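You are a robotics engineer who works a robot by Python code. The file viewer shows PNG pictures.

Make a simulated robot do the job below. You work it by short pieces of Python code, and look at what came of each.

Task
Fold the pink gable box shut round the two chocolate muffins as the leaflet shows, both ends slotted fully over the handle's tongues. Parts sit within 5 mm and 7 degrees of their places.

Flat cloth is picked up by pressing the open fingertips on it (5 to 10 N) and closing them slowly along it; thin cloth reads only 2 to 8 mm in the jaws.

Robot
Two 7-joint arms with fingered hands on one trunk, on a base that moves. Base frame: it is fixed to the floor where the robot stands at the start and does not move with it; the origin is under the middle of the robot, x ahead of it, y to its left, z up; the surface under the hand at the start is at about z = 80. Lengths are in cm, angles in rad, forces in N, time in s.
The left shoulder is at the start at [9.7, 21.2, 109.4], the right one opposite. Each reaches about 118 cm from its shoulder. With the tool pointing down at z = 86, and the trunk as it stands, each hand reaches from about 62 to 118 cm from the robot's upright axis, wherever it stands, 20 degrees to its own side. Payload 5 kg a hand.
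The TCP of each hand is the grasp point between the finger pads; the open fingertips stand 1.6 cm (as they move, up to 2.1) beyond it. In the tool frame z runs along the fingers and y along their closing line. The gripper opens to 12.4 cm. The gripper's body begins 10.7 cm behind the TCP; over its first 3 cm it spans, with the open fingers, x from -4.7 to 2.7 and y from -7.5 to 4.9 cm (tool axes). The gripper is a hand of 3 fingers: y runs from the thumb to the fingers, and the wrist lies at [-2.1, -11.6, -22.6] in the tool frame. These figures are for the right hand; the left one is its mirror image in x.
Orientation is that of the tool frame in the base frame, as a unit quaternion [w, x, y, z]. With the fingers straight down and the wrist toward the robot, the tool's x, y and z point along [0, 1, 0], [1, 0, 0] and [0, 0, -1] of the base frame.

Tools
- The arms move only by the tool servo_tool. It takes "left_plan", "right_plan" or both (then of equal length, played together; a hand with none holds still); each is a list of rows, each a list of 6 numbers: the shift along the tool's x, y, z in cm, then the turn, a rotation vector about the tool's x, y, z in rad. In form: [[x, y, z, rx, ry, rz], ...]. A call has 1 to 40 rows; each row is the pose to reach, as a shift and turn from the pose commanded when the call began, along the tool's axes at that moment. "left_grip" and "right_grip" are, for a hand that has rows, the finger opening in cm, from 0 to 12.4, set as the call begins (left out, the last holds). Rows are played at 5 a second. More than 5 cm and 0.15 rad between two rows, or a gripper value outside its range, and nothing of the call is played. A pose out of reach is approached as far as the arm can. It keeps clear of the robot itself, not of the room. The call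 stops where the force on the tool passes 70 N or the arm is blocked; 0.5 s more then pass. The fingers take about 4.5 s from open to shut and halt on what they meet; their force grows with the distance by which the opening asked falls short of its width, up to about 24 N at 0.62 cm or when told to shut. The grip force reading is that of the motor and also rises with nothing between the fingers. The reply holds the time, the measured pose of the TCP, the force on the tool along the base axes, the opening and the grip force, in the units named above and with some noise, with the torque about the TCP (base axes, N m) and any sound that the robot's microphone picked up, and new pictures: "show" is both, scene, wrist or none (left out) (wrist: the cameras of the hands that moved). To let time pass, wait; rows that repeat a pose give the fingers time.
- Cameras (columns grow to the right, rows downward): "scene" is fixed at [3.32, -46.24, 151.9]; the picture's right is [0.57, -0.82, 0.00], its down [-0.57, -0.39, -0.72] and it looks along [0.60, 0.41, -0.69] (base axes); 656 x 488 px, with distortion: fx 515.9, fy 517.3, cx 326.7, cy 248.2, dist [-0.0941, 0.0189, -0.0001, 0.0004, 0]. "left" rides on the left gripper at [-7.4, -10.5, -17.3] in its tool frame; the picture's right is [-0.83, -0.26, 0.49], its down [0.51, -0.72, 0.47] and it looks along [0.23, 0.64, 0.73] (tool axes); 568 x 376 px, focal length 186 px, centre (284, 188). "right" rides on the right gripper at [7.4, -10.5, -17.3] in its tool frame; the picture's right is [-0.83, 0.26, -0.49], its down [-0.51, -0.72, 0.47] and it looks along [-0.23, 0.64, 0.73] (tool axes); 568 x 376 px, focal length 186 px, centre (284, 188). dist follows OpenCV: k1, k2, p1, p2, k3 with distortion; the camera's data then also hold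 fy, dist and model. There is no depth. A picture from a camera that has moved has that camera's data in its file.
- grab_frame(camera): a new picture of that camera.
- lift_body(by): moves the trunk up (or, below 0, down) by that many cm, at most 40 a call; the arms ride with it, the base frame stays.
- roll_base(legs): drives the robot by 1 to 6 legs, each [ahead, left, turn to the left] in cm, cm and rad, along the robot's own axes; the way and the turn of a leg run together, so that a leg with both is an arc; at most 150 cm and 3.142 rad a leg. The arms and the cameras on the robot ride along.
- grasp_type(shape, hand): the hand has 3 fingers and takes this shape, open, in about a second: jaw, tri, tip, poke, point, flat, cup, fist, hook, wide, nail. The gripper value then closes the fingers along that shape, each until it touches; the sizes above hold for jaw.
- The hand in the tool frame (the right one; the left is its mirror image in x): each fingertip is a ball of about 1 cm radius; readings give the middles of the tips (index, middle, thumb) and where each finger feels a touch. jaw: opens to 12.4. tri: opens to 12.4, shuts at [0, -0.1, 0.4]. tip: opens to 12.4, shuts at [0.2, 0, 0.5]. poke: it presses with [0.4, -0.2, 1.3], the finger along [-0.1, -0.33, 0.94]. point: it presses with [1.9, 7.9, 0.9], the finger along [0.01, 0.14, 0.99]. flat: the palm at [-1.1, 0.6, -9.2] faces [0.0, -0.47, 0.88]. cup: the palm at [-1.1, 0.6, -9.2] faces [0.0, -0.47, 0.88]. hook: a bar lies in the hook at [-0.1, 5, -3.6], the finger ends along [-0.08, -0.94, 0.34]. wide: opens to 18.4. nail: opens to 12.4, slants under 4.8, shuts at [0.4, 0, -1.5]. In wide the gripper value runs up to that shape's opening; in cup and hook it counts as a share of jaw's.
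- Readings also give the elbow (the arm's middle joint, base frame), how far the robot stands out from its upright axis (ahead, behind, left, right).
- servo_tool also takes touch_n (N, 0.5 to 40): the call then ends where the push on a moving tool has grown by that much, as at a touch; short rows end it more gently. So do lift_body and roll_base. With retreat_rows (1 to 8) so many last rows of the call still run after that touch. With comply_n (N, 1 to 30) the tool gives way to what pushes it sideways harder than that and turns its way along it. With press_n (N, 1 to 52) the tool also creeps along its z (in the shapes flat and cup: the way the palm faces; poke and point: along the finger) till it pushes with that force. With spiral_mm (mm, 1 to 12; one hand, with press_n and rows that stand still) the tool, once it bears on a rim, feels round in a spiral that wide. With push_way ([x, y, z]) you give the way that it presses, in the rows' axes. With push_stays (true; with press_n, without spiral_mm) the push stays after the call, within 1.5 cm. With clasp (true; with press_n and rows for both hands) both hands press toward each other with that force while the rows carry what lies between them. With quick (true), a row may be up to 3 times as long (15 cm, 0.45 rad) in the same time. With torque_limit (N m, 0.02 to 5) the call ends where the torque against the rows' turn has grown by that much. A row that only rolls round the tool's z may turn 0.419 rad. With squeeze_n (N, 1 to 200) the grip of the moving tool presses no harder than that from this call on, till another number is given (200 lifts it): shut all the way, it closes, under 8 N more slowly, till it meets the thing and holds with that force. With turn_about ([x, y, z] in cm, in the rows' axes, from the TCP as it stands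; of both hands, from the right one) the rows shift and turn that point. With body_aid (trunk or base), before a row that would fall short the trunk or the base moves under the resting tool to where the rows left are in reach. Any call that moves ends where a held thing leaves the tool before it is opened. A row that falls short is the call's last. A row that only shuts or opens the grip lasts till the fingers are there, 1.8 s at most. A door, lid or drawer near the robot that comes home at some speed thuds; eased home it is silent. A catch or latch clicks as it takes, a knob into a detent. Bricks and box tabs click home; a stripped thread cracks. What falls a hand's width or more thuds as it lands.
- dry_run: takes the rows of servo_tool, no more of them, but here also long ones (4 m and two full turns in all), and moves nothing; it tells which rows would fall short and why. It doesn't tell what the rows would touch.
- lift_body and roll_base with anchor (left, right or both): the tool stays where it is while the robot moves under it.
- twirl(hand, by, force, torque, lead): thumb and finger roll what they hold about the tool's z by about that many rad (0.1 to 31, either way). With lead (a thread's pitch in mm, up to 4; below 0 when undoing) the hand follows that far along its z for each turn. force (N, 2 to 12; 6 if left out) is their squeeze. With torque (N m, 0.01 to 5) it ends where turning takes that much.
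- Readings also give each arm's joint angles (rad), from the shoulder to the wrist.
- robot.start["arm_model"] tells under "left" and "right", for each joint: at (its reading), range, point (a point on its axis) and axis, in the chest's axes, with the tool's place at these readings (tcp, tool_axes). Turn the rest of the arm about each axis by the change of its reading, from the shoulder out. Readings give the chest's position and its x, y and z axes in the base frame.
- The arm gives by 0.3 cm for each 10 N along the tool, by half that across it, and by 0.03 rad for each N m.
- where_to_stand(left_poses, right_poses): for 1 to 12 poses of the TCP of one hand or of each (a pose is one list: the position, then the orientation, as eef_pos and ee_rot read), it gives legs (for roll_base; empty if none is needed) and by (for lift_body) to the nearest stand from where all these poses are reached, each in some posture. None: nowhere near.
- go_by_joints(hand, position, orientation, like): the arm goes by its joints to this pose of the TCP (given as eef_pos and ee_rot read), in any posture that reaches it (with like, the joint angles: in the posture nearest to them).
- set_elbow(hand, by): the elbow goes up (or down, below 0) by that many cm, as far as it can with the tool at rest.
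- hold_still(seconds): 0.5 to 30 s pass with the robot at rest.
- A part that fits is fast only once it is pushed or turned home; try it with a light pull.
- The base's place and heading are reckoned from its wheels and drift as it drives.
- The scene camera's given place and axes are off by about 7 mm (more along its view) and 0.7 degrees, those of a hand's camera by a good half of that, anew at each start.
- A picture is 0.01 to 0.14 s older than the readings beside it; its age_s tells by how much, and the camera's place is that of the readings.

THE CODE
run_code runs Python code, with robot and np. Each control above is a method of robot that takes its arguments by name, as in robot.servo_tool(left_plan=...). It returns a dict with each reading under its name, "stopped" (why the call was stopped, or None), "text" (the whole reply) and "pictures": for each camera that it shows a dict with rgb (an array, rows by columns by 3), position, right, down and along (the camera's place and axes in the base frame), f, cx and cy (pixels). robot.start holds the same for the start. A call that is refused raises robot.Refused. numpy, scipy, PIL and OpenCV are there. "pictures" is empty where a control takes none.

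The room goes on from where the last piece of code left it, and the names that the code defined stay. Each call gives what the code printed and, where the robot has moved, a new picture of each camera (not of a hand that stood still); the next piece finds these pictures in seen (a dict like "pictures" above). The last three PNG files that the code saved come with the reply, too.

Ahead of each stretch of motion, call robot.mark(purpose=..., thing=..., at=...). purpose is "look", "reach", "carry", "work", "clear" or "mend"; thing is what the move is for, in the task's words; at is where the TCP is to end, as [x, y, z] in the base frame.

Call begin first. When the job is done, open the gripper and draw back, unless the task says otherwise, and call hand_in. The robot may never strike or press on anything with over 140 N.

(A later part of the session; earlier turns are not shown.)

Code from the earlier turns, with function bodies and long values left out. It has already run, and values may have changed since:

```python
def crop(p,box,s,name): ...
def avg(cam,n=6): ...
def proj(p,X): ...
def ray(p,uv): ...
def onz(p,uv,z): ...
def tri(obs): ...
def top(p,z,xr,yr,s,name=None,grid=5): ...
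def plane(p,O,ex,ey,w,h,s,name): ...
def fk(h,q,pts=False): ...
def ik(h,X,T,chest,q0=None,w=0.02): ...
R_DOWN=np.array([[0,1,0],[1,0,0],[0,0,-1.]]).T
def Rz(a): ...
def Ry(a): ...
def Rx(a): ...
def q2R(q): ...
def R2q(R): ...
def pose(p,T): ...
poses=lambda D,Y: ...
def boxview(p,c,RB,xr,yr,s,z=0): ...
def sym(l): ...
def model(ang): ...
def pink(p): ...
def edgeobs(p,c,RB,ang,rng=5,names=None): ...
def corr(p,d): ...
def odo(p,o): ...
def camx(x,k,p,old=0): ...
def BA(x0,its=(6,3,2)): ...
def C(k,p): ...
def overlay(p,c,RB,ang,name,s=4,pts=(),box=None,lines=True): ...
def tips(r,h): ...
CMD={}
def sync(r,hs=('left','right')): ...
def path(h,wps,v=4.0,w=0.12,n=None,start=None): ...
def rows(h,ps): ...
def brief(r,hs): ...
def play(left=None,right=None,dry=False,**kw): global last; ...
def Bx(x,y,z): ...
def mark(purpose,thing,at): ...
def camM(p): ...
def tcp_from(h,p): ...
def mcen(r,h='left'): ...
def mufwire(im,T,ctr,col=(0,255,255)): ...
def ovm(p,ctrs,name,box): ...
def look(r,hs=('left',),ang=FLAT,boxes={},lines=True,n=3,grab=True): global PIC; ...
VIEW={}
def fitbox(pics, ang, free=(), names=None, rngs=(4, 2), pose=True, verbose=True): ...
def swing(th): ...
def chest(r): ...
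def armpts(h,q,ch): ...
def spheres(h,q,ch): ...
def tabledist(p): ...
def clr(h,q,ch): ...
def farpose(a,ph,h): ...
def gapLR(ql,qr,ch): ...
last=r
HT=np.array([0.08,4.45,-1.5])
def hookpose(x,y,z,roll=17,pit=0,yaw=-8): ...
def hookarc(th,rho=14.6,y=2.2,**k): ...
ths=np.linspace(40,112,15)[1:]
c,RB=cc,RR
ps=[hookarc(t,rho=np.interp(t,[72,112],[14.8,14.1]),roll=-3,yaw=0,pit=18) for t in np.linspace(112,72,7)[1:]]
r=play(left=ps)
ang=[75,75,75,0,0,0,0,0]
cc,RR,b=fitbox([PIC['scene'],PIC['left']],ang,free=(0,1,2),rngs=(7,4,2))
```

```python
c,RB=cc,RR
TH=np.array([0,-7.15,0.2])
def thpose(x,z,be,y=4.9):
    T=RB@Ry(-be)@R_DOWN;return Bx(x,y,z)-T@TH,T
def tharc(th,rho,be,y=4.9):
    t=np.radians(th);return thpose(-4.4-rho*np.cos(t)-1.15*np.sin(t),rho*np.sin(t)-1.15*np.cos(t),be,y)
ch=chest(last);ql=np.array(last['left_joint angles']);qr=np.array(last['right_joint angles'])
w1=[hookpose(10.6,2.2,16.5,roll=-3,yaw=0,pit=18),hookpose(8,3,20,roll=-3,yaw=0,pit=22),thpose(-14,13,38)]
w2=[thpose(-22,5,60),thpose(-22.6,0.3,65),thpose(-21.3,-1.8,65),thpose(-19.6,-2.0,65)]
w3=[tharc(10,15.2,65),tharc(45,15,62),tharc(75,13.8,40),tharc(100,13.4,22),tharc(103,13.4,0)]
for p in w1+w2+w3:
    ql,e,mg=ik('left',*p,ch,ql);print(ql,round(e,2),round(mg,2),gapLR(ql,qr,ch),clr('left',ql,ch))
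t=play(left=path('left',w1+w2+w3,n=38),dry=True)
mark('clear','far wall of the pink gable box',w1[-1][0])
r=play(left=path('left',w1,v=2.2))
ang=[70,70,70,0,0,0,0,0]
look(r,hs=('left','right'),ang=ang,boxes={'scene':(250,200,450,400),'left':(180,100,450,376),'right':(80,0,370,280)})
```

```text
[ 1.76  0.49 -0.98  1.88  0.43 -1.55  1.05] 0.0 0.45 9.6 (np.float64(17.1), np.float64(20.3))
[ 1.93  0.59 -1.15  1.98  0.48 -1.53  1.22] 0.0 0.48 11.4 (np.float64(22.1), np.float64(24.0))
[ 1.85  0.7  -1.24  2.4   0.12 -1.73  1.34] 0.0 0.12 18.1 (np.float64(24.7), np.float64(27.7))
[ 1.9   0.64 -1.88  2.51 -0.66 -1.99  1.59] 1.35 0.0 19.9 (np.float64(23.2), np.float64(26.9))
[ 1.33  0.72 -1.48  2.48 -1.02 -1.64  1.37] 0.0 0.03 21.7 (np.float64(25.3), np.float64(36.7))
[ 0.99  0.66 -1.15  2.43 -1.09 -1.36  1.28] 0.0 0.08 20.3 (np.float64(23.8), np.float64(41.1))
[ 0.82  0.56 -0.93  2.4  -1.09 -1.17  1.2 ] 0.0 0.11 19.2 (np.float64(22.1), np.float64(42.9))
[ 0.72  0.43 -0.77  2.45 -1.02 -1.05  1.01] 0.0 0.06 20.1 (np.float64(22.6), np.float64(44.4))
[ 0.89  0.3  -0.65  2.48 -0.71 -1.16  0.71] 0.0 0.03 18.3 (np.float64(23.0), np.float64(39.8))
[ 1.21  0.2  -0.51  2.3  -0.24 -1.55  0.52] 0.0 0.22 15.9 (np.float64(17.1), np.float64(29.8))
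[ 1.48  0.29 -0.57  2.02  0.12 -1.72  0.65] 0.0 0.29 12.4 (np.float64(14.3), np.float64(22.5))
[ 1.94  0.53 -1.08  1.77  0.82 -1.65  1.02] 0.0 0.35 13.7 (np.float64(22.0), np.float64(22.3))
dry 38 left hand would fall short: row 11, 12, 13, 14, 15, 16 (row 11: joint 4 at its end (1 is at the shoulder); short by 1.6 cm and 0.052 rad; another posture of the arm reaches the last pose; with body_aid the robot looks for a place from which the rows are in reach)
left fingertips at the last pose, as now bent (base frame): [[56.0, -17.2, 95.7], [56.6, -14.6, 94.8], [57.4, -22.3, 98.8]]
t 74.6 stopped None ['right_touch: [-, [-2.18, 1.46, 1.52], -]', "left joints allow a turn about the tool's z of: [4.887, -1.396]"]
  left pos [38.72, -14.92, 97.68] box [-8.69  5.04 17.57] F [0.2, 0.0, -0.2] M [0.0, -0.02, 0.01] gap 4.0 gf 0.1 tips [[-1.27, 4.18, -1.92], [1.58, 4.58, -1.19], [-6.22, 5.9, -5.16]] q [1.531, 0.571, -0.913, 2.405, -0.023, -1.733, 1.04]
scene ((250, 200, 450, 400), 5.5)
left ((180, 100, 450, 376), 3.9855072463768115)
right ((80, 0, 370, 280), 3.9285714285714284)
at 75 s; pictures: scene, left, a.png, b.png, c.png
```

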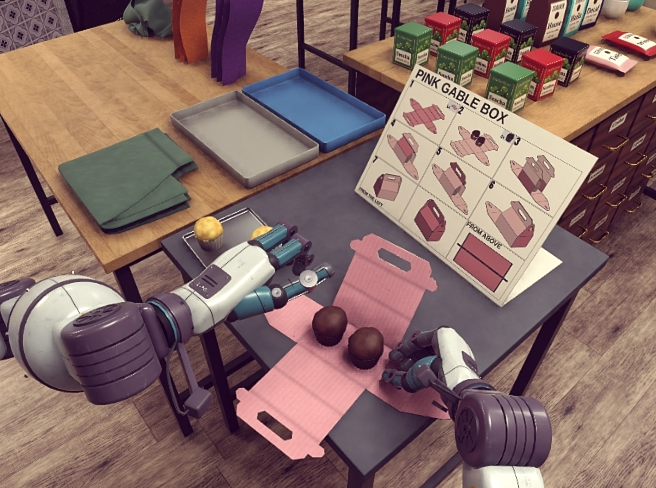

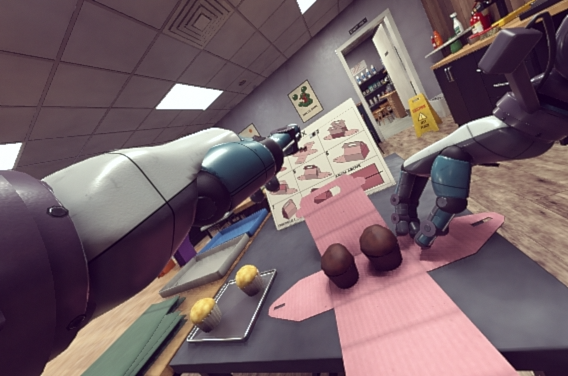

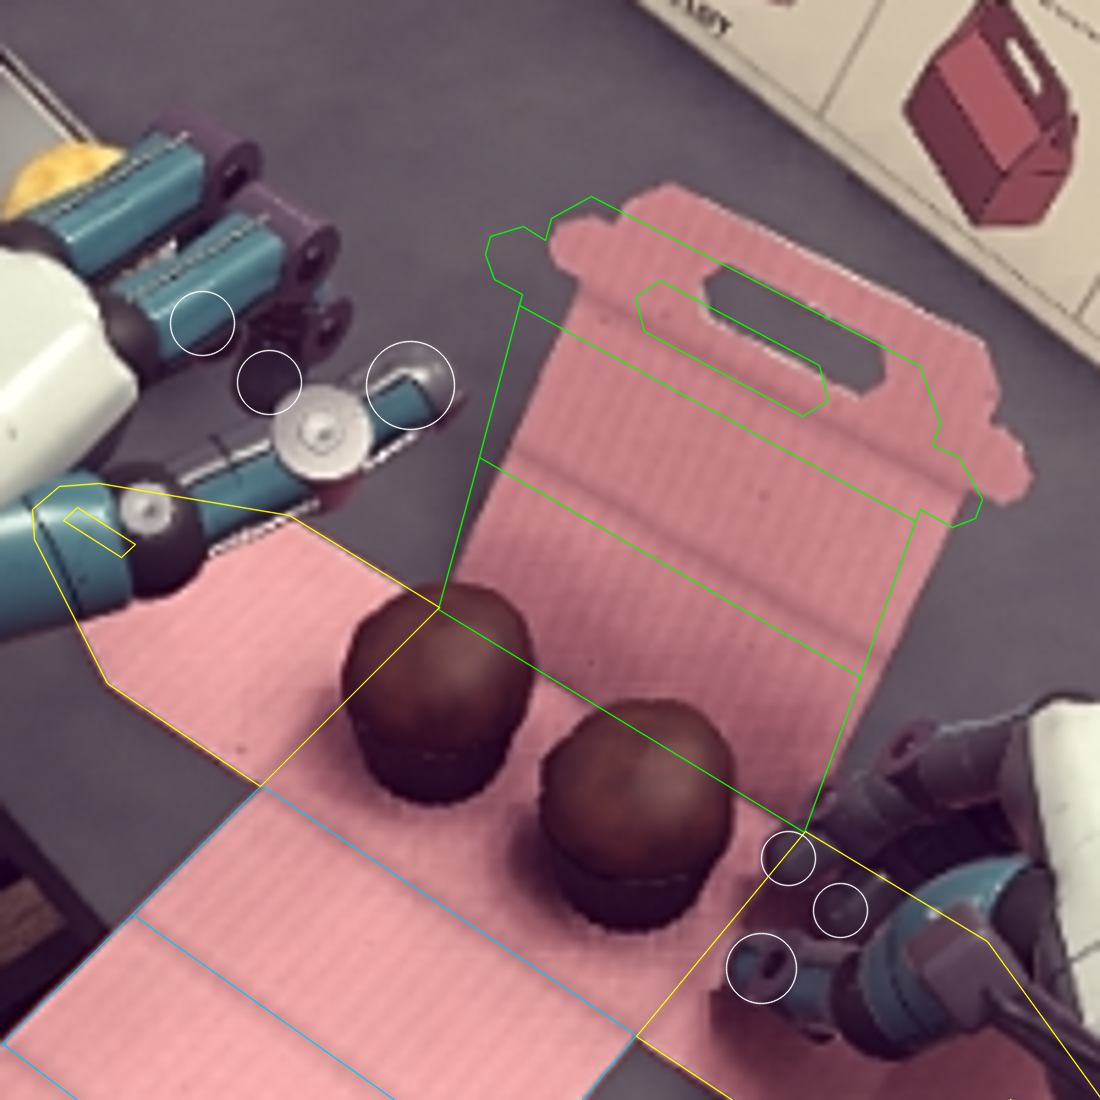

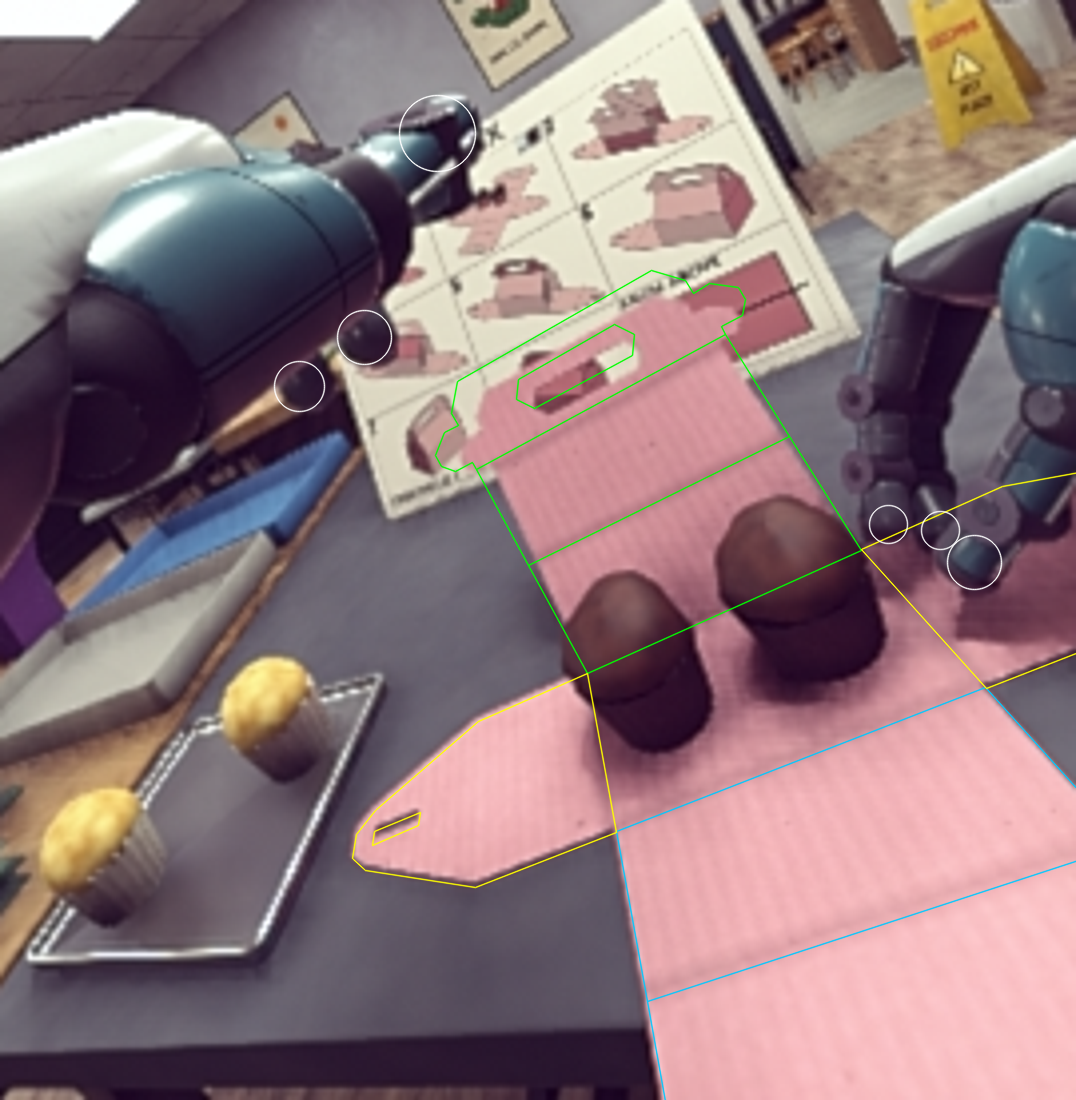

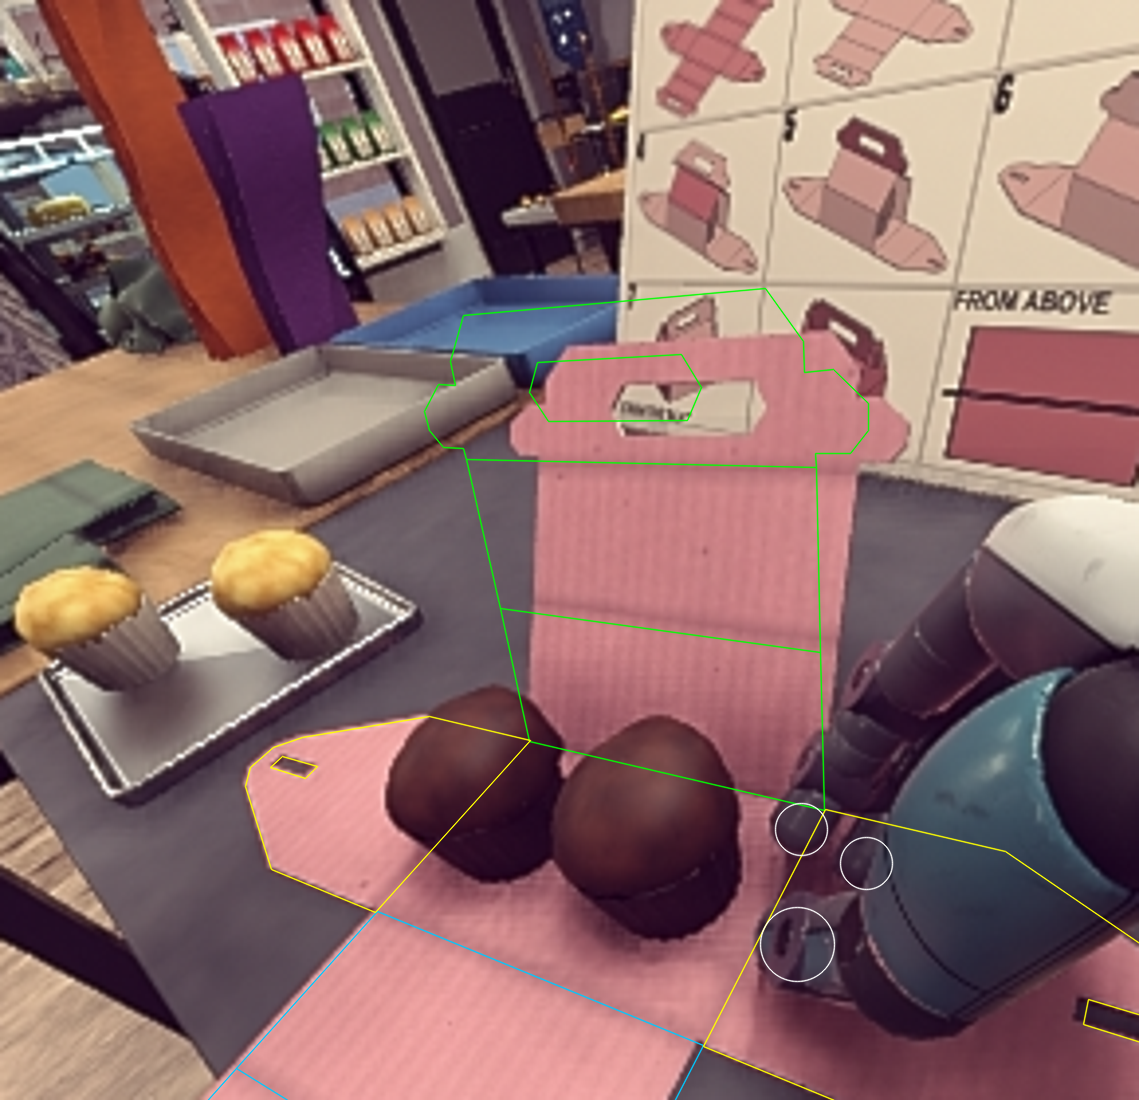

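```python
cc,RR,b=fitbox([PIC['scene'],PIC['left'],PIC['right']],[52,52,52,0,0,0,0,0],free=(0,1,2),rngs=(7,4,2))
c,RB,ang=cc,RR,b
THW=np.array([0,-10.3,-2.0])
def ori(be,lam=70,ga=0):return RB@Rz(ga)@Ry(-be)@Rx(-lam)@R_DOWN
def thpose(x,y,z,be,lam=70,ga=0):
    T=ori(be,lam,ga);return Bx(x,y,z)-T@THW,T
def tharc(th,rho,be,y=5.6,lam=70,d=1.5):
    t=np.radians(th);return thpose(-4.4-rho*np.cos(t)-d*np.sin(t),y,rho*np.sin(t)-d*np.cos(t),be,lam)
ch=chest(last);qr=np.array(last['right_joint angles'])
for lam in(55,70):
    ql=np.array(last['left_joint angles'])
    w2=[thpose(-18.5,11.5,4,40,lam-10),thpose(-18,11,-1.0,40,lam),thpose(-17.5,5.6,-2.8,40,lam)]
    w3=[tharc(10,13,40,lam=lam),tharc(45,13,35,lam=lam),tharc(75,13,25,lam=lam),tharc(104,13,10,lam=lam),tharc(106,13,-14,lam=lam)]
    for p in w2+w3+[(Bx(0,5.5,12),ori(0,lam))]:
        ql,e,mg=ik('left',*p,ch,ql);print(ql,round(e,2),round(mg,2),gapLR(ql,qr,ch),clr('left',ql,ch))
    t=play(left=path('left',w2+w3,n=38),dry=True)
```

```text
fit [ 47.08 -20.47  80.11] -3.66 [51.59 55.59 46.54  0.    0.    0.    0.    0.  ] n [138, 97, 104] inl 248
[ 0.9   0.89 -0.46  2.3   0.32 -0.49  1.21] 0.0 0.21 22.7 (np.float64(18.7), np.float64(24.9))
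[ 0.83  0.86 -0.47  2.16  0.55 -0.2   1.  ] 0.0 0.35 20.9 (np.float64(13.6), np.float64(20.8))
[ 0.83  0.7  -0.49  2.14  0.54 -0.28  0.88] 0.0 0.37 15.4 (np.float64(11.6), np.float64(22.0))
[ 0.86  0.68 -0.45  2.18  0.58 -0.36  0.87] 0.0 0.33 16.1 (np.float64(12.8), np.float64(22.3))
[ 1.04  0.68 -0.45  2.17  0.68 -0.56  0.95] 0.0 0.34 17.3 (np.float64(15.0), np.float64(21.5))
[ 1.24  0.66 -0.5   2.03  0.85 -0.72  0.98] 0.0 0.49 17.7 (np.float64(14.5), np.float64(18.3))
[ 1.47  0.67 -0.69  1.78  1.06 -0.79  1.03] 0.0 0.73 16.0 (np.float64(12.0), np.float64(12.8))
[ 1.63  0.69 -0.87  1.64  1.34 -0.97  1.17] 0.0 0.87 14.8 (np.float64(12.3), np.float64(11.0))
[ 1.49  0.83 -0.79  1.95  1.13 -0.83  1.26] 0.0 0.56 17.0 (np.float64(16.5), np.float64(17.7))
dry 38 every row is in reach
left fingertips at the last pose, as now bent (base frame): [[59.3, -16.3, 90.5], [59.1, -15.4, 87.8], [62.3, -16.8, 95.8]]
[ 0.9   0.94 -0.5   2.19  0.64 -0.15  1.07] 0.0 0.32 22.8 (np.float64(14.9), np.float64(20.6))
[ 1.03  1.   -0.78  2.03  0.73  0.2   1.07] 0.0 0.48 21.0 (np.float64(10.0), np.float64(17.2))
[ 1.02  0.86 -0.78  2.01  0.75  0.12  0.95] 0.0 0.5 15.5 (np.float64(8.3), np.float64(18.5))
[ 1.03  0.87 -0.73  2.06  0.81  0.05  0.93] 0.0 0.45 16.1 (np.float64(8.8), np.float64(18.3))
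[ 1.16  0.85 -0.69  2.07  0.93 -0.14  0.98] 0.0 0.45 17.3 (np.float64(10.3), np.float64(16.8))
[ 1.34  0.81 -0.74  1.94  1.13 -0.29  0.98] 0.0 0.57 17.7 (np.float64(11.5), np.float64(14.1))
[ 1.43  0.7  -0.73  1.74  1.33 -0.52  0.93] 0.0 0.78 16.0 (np.float64(9.3), np.float64(10.3))
[ 1.46  0.66 -0.72  1.66  1.38 -0.82  1.18] 0.0 0.85 14.8 (np.float64(8.3), np.float64(9.1))
[ 1.31  0.79 -0.65  1.92  1.26 -0.64  1.17] 0.0 0.59 17.1 (np.float64(12.8), np.float64(13.6))
dry 38 every row is in reach
left fingertips at the last pose, as now bent (base frame): [[59.4, -16.0, 90.6], [59.1, -15.8, 87.8], [62.5, -15.0, 95.8]]
at 75 s; pictures: scene
```

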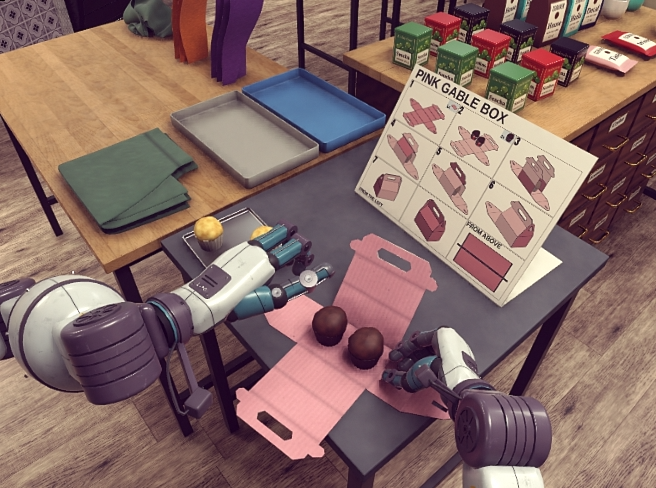

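```python
mark('reach','near wall of the pink gable box',thpose(-17.5,5.6,-2.8,40,60)[0])
r=robot.grasp_type(shape='wide',hand='left');last=r;brief(r,['left']);sync(r,['left'])
THW=np.array(r['left_fingertips'][2])
r=play(left=path('left',[thpose(-18.3,10.8,5,40,45),thpose(-18,10.8,-0.3,40,60),thpose(-17.7,9.6,-2.4,40,60)],v=2.5,w=0.1))
look(r,hs=('left','right'),ang=ang,boxes={'scene':(60,200,450,488),'left':(130,60,500,376),'right':(0,0,370,376)})
print([RB.T@(t-c) for t in tips(r,'left')],clr('left',np.array(r['left_joint angles']),chest(r)))
```

```text
t 75.5 stopped None ['right_touch: [-, [-2.29, 1.29, 1.58], -]']
  left pos [38.75, -14.95, 97.64] box [-8.67  4.98 17.53] F [0.1, 1.2, -0.1] M [-0.01, 0.01, 0.0] gap 15.36 gf 0.0 tips [[-0.85, 9.84, -1.83], [1.65, 9.84, -1.56], [-0.77, -9.54, -1.08]] q [1.534, 0.569, -0.915, 2.402, -0.017, -1.735, 1.033]
t 78.4 stopped None ['right_touch: [-, [-2.1, 1.43, 1.45], -]', "left joints allow a turn about the tool's z of: [6.283, -2.618]"]
  left pos [38.04, -10.94, 82.92] box [-9.63  8.93  2.81] F [0.1, 0.0, -0.1] M [-0.03, -0.02, -0.03] gap 18.36 gf 0.0 tips [[-0.9, 10.08, -1.88], [1.55, 10.2, -1.8], [0.04, -10.28, -2.04]] q [0.871, 0.913, -0.586, 2.098, 0.25, -0.03, 1.37]
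scene ((60, 200, 450, 488), 3.076923076923077)
left ((130, 60, 500, 376), 3.2432432432432434)
right ((0, 0, 370, 376), 2.925531914893617)
[array([-3.01, 10.1 , 10.61]), array([-1.53, 11.25,  9.03]), array([-18.13,  10.74,  -3.05])] (np.float64(12.0), np.float64(19.6))
at 78 s; pictures: scene, left, a.png, b.png, c.png
```

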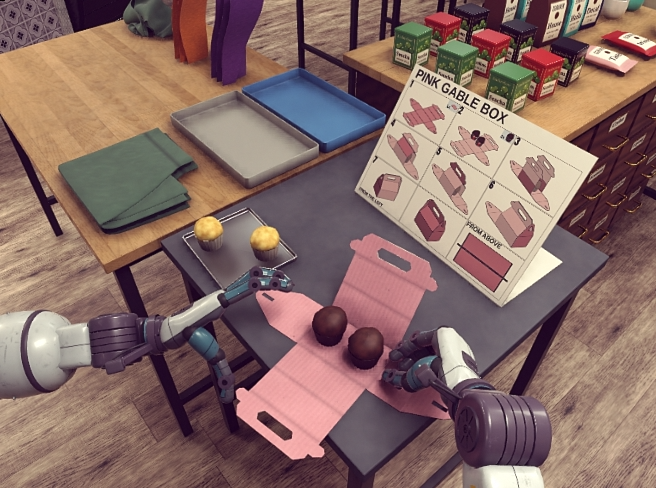

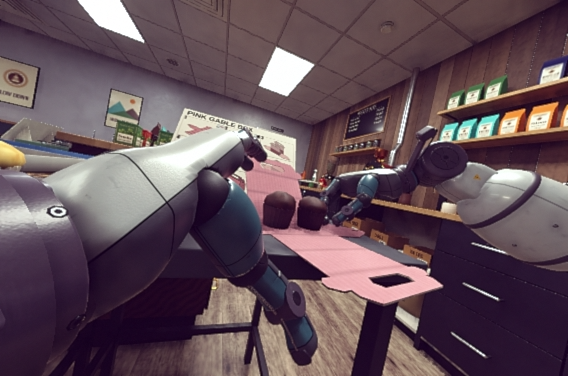

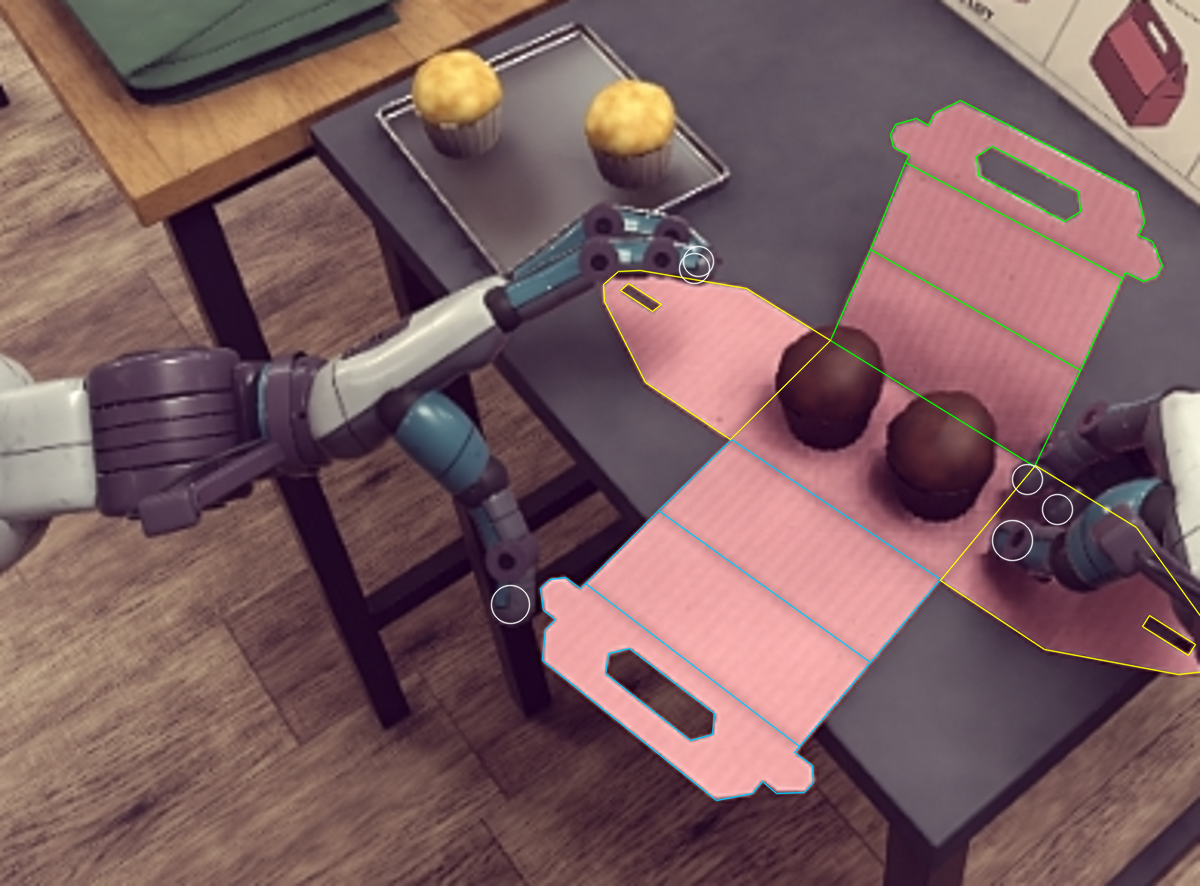

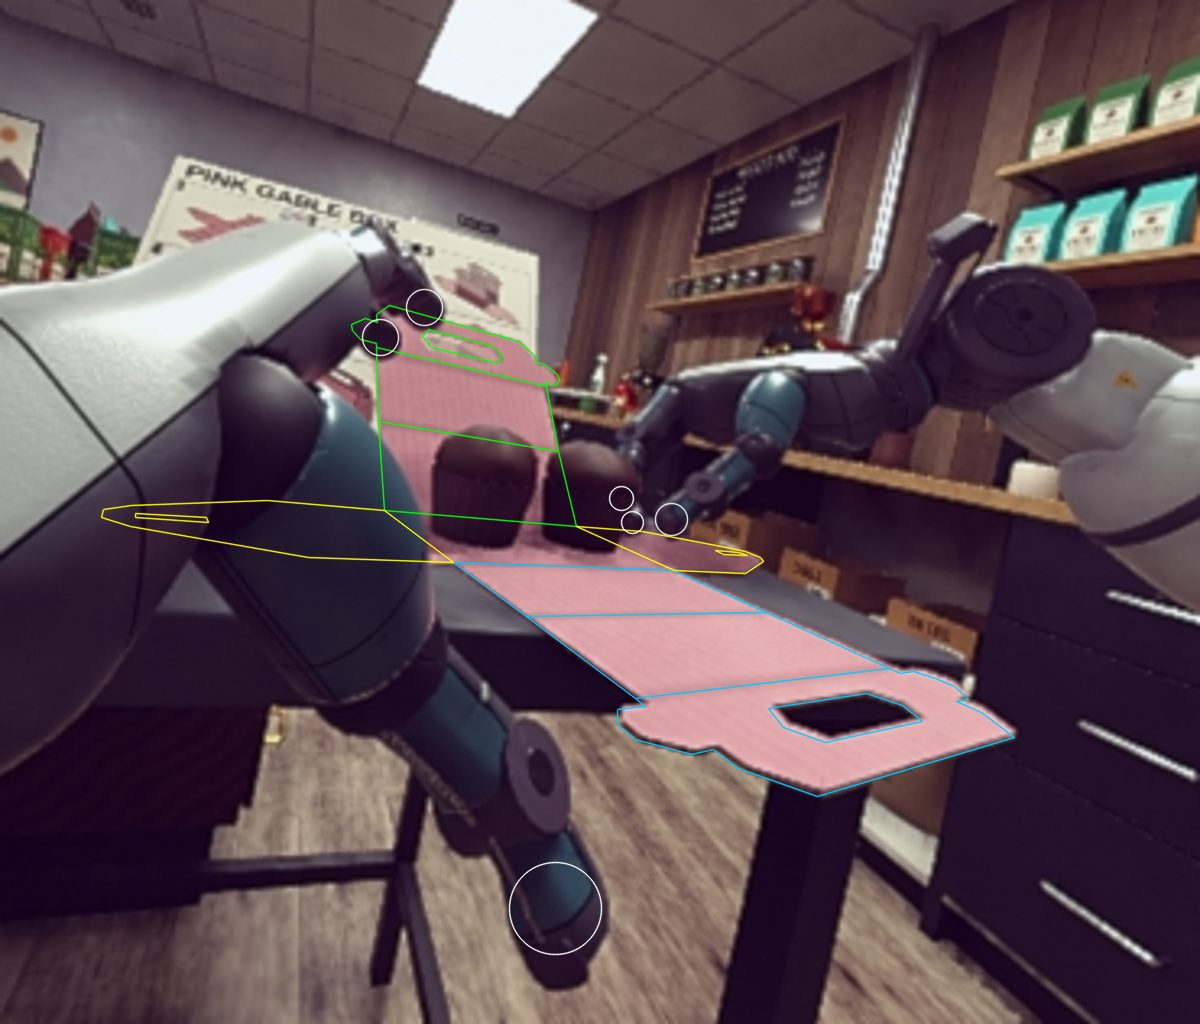

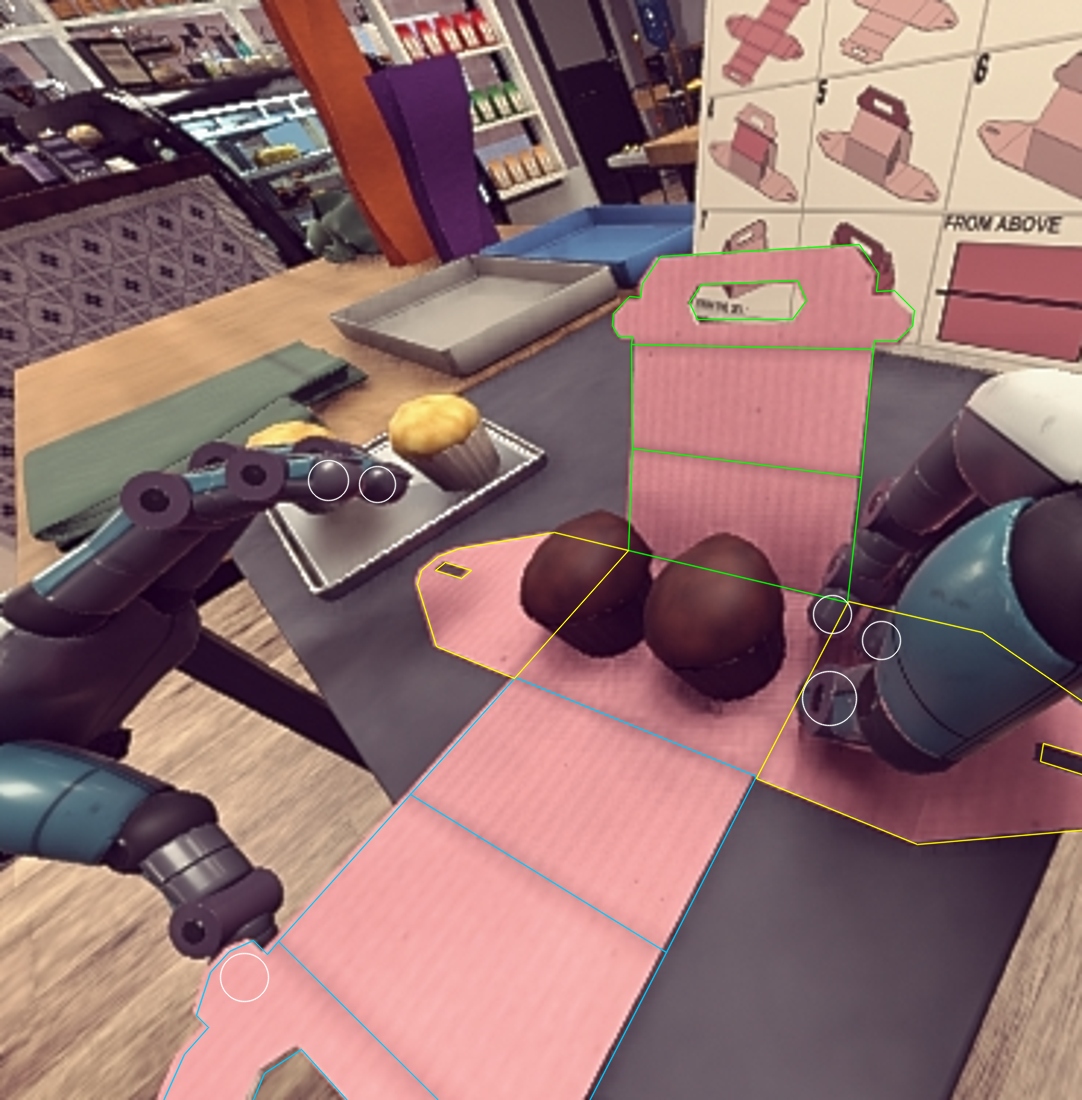

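```python
THW=np.array(last['left_fingertips'][2])
def nearp(th):
    return tharc(th,np.interp(th,[0,60,104],[13,12.7,12.8]),np.interp(th,[0,45,80,104],[38,33,22,12]),y=np.interp(th,[0,104],[6.7,5.9]),lam=np.interp(th,[0,60,104],[60,60,68]),d=np.interp(th,[0,60,104],[2.8,2.4,1.5]))
mark('work','near wall of the pink gable box',nearp(104)[0])
ps=path('left',[thpose(-17.5,7,-3.5,38,60)],v=1.5)+[nearp(t) for t in np.arange(0,61,5)]
r=play(left=ps)
ang=[52,52,52,52,64,68,0,0]
look(r,hs=('left','right'),ang=ang,boxes={'scene':(150,180,450,450),'left':(130,60,500,376),'right':(0,0,370,376)})
print([RB.T@(t-c) for t in tips(r,'left')],clr('left',np.array(r['left_joint angles']),chest(r)))
```

```text
t 82.8 stopped None ['right_touch: [-, [-2.05, 1.3, 1.52], -]', "left joints allow a turn about the tool's z of: [6.283, -2.269]"]
  left pos [44.02, -15.88, 93.93] box [-3.35  4.39 13.82] F [-0.2, -0.5, 1.1] M [0.01, 0.02, -0.02] gap 18.36 gf 0.1 tips [[-0.9, 10.08, -1.88], [1.55, 10.2, -1.8], [0.04, -10.28, -2.04]] q [1.374, 0.934, -0.859, 2.091, 0.555, -0.344, 1.473]
scene ((150, 180, 450, 450), 4.0)
left ((130, 60, 500, 376), 3.2432432432432434)
right ((0, 0, 370, 376), 2.925531914893617)
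[array([ 4.71,  5.56, 20.11]), array([ 5.85,  6.71, 18.26]), array([-12.86,   6.19,   9.8 ])] (np.float64(14.0), np.float64(18.6))
at 83 s; pictures: scene, left, a.png, b.png, c.png
```

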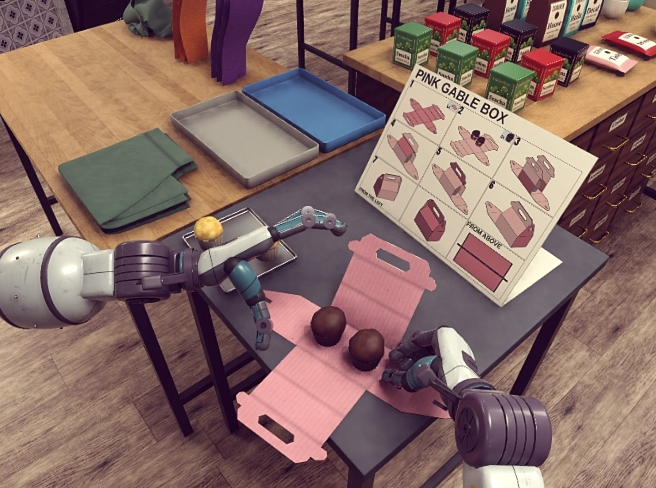

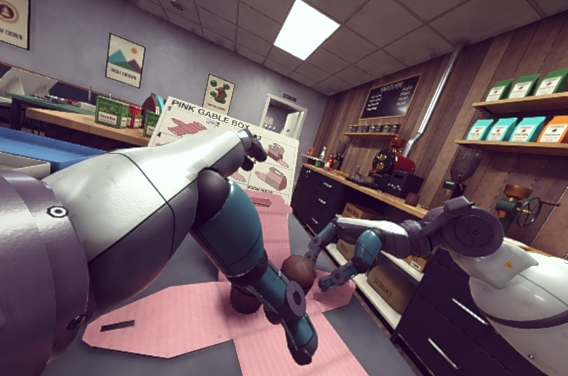

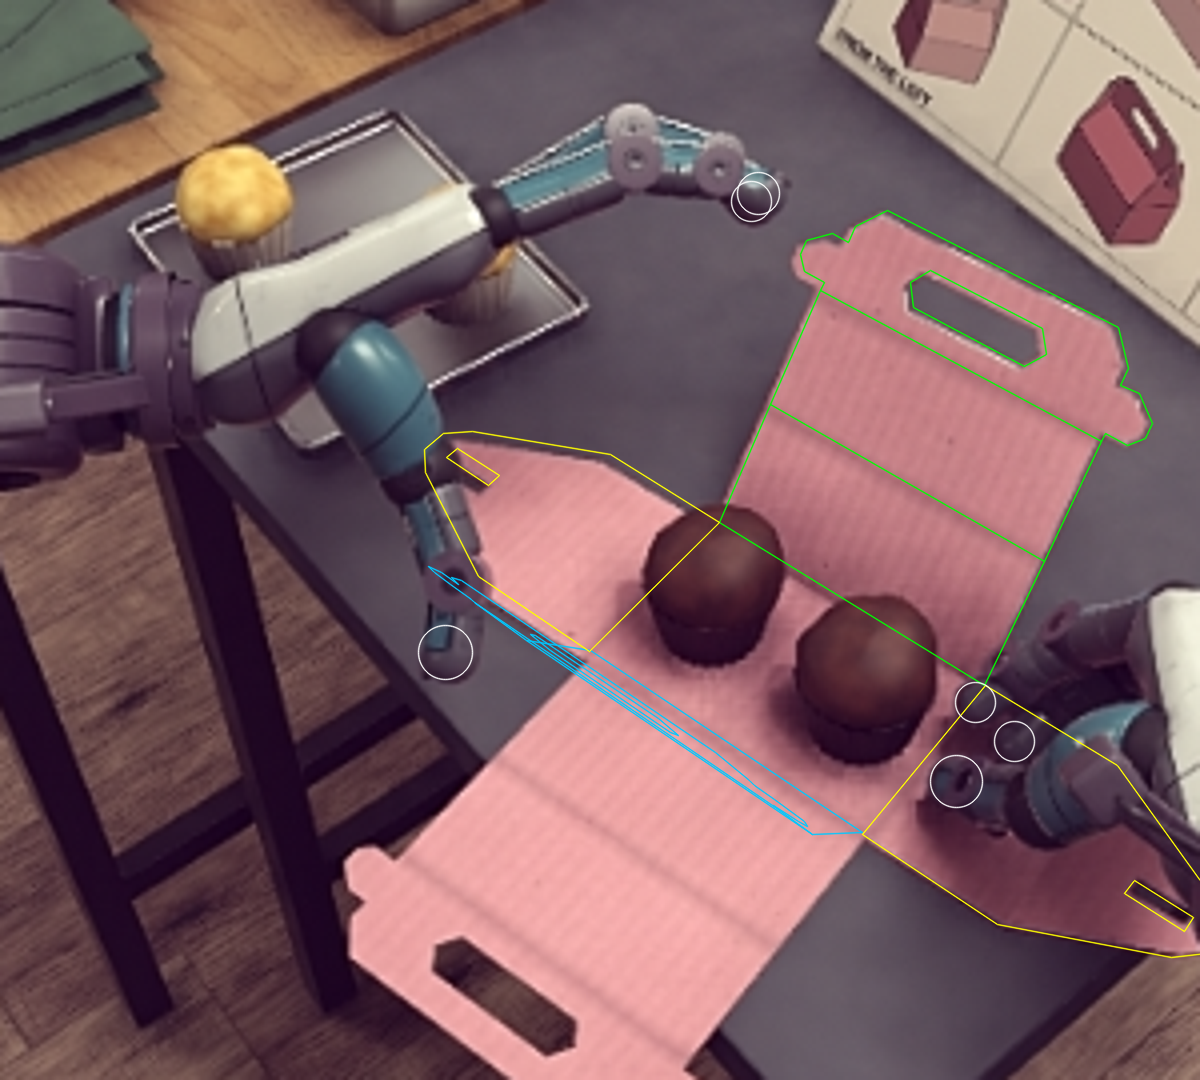

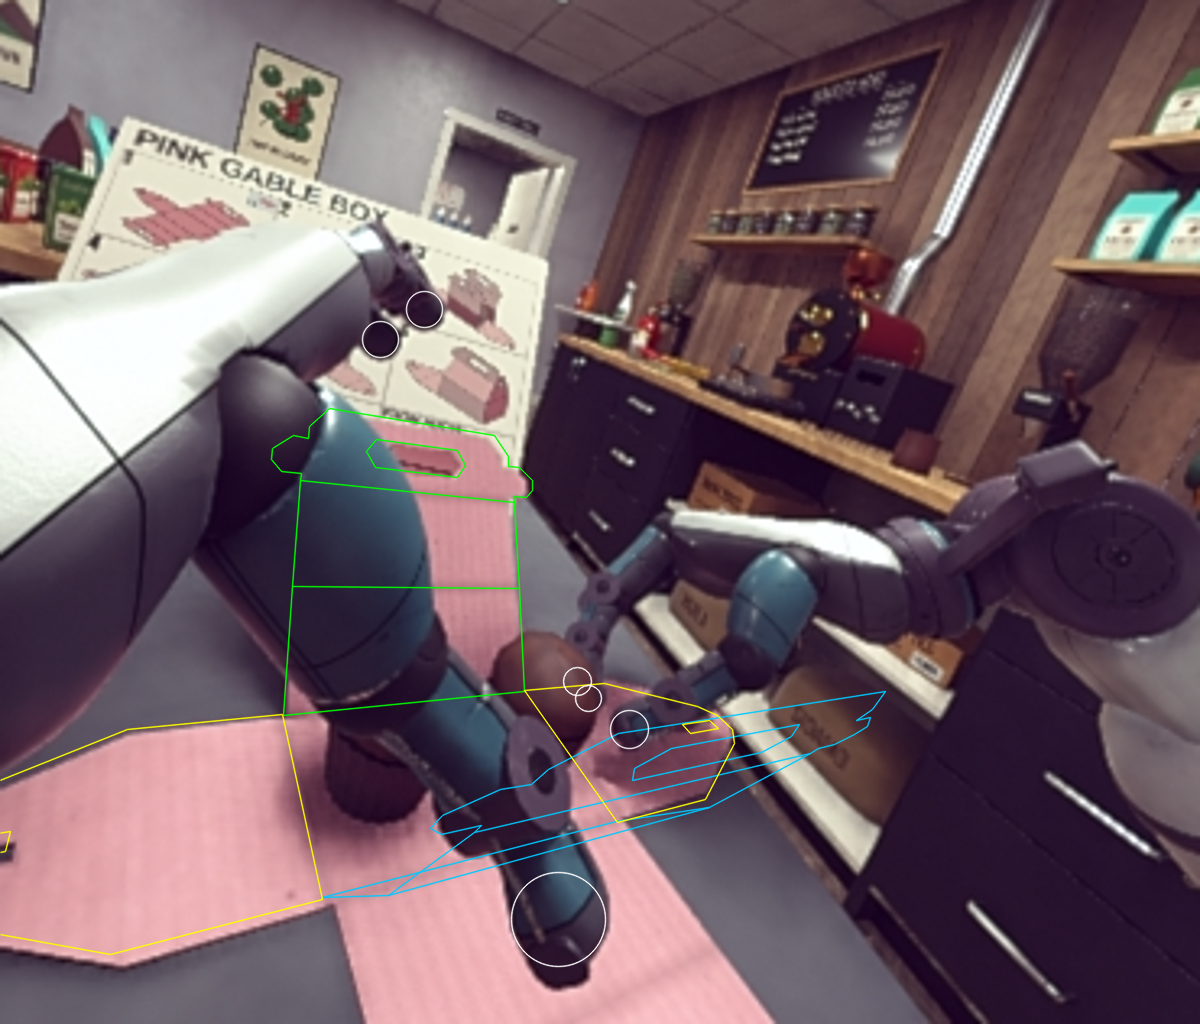

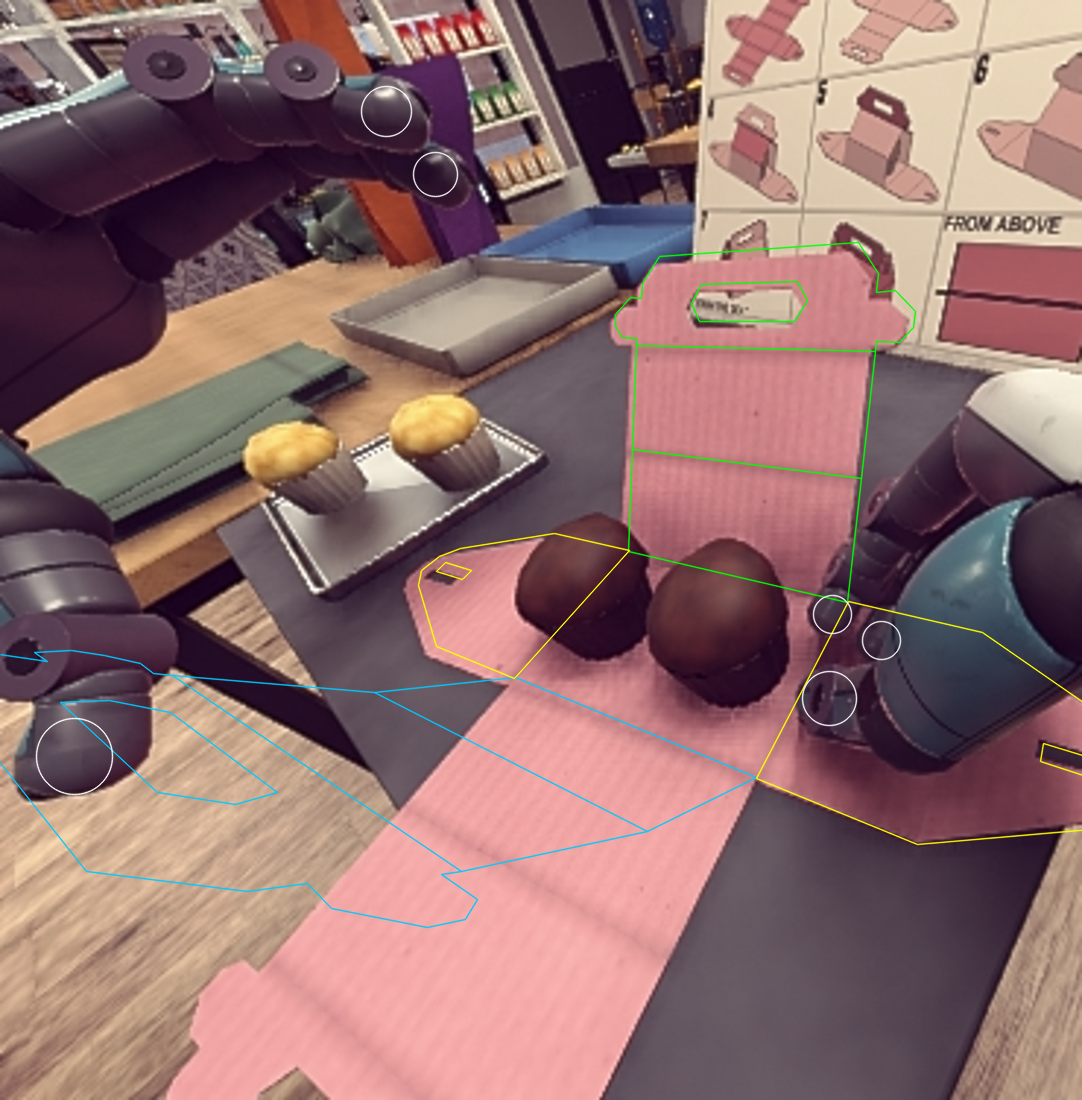

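```python
cc,RR,b=fitbox([PIC['scene'],PIC['left'],PIC['right']],[52,52,52,5,5,5,0,0],free=(0,1,2,3,4,5),rngs=(7,4,2))
c,RB,ang=cc,RR,b
def uvof(k,px):
    (b0,s)=VIEW[k];return (b0[0]+px[0]/s,b0[1]+px[1]/s)
def tool(X,r=None,h='left'):
    r=r or last;return q2R(r[h+'_ee_rot']).T@(X-r[h+'_eef_pos'])
for n,o in [('thumb IP',[('scene',(450,572)),('left',(540,765)),('right',(22,657))]),('idx DIP',[('scene',(720,170)),('right',(302,68))]),('idx PIP',[('scene',(636,158)),('right',(166,65))])]:
    X,e=tri([(PIC[k],uvof(k,p)) for k,p in o]);print(n,tool(X),e)
def nearp(th):
    I=lambda v:np.interp(th,[0,30,60,104],v);t=np.radians(th);rho=I([13.8,13.5,13.2,13.1]);d=I([2.7,1.9,1.15,1.15])
    return thpose(-4.4-rho*np.cos(t)-d*np.sin(t),I([4.3,4.5,4.7,4.9]),rho*np.sin(t)-d*np.cos(t),I([25,25,22,12]),I([62,62,62,68]),I([45,45,35,12]))
w2=[thpose(-17,10.5,7,26,60,18),thpose(-20,10.5,1.5,25,62,42),thpose(-19.6,8.6,-1.8,25,62,45),thpose(-18.3,4.5,-2.1,25,62,45)]
ch=chest(last);ql=np.array(last['left_joint angles'])
for p in w2+[nearp(t) for t in (5,30,60,80,104)]:
    ql,e,mg=ik('left',*p,ch,ql);print(ql,round(e,2),round(mg,2),gapLR(ql,qr,ch),clr('left',ql,ch),RB.T@(p[0]+p[1]@[1.55,10.2,-1.8]-c),RB.T@(p[0]+p[1]@[3.7,0,-11]-c))
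t=play(left=path('left',w2,v=2.5,w=0.1)+[nearp(t) for t in np.arange(5,105,5)],dry=True)
look(last,hs=(),ang=ang,grab=False)
```

```text
fit [ 46.8  -20.54  80.11] -2.22 [51.71 49.05 50.58  2.53 -4.63 32.56  0.    0.  ] n [118, 73, 105] inl 197
thumb IP [-1.03 -7.83 -3.41] [array([0.6, 0.9]), array([-1. ,  1.3]), array([-2.3, -1.9])]
idx DIP [-1.88  9.78 -3.56] [array([-0.,  0.]), array([ 0., -0.])]
idx PIP [-2.13  8.28 -6.37] [array([-0.3,  0.2]), array([ 0.4, -0.5])]
[ 0.94  0.9  -0.5   2.32  0.12 -0.68  1.73] 0.0 0.19 23.4 (np.float64(19.4), np.float64(26.1)) [ 0.93 16.9  14.69] [-11.72  22.3   12.68]
[ 0.64  0.67 -0.43  2.44 -0.43 -0.99  1.88] 0.0 0.07 26.2 (np.float64(23.4), np.float64(34.5)) [-6.08 23.7   8.84] [-19.83  23.61   6.73]
[ 0.52  0.41 -0.33  2.39 -0.5  -0.89  1.67] 0.0 0.12 24.8 (np.float64(21.9), np.float64(35.4)) [-6.39 22.51  5.54] [-20.11  21.71   3.43]
[ 0.57  0.31 -0.4   2.35 -0.56 -0.9   1.63] 0.0 0.17 20.7 (np.float64(19.8), np.float64(36.0)) [-5.09 18.41  5.24] [-18.81  17.61   3.13]
[ 0.58  0.31 -0.4   2.36 -0.55 -0.92  1.62] 0.0 0.16 20.4 (np.float64(20.2), np.float64(36.1)) [-5.12 18.24  5.99] [-18.83  17.44   3.87]
[ 0.72  0.32 -0.4   2.41 -0.43 -1.08  1.54] 0.0 0.1 20.0 (np.float64(21.1), np.float64(35.7)) [-3.84 18.41 12.45] [-17.55  17.61  10.33]
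[ 0.94  0.4  -0.36  2.31 -0.05 -1.09  1.48] 0.0 0.2 19.3 (np.float64(19.3), np.float64(29.2)) [ 3.72 16.31 17.19] [-10.01  17.85  15.61]
[ 1.07  0.48 -0.36  2.15  0.3  -0.93  1.43] 0.0 0.36 18.9 (np.float64(15.6), np.float64(22.5)) [10.18 13.48 17.5 ] [-3.05 17.59 16.33]
[ 1.24  0.56 -0.46  1.88  0.76 -0.72  1.25] 0.0 0.63 16.7 (np.float64(10.0), np.float64(14.4)) [17.48  9.47 15.79] [ 5.48 16.46 15.09]
dry 31 every row is in reach
left fingertips at the last pose, as now bent (base frame): [[63.1, -11.9, 98.5], [63.5, -10.9, 96.3], [43.8, -15.6, 93.2]]
scene ((211, 208, 481, 481), 4.029304029304029)
at 83 s; pictures: scene, a.png
```

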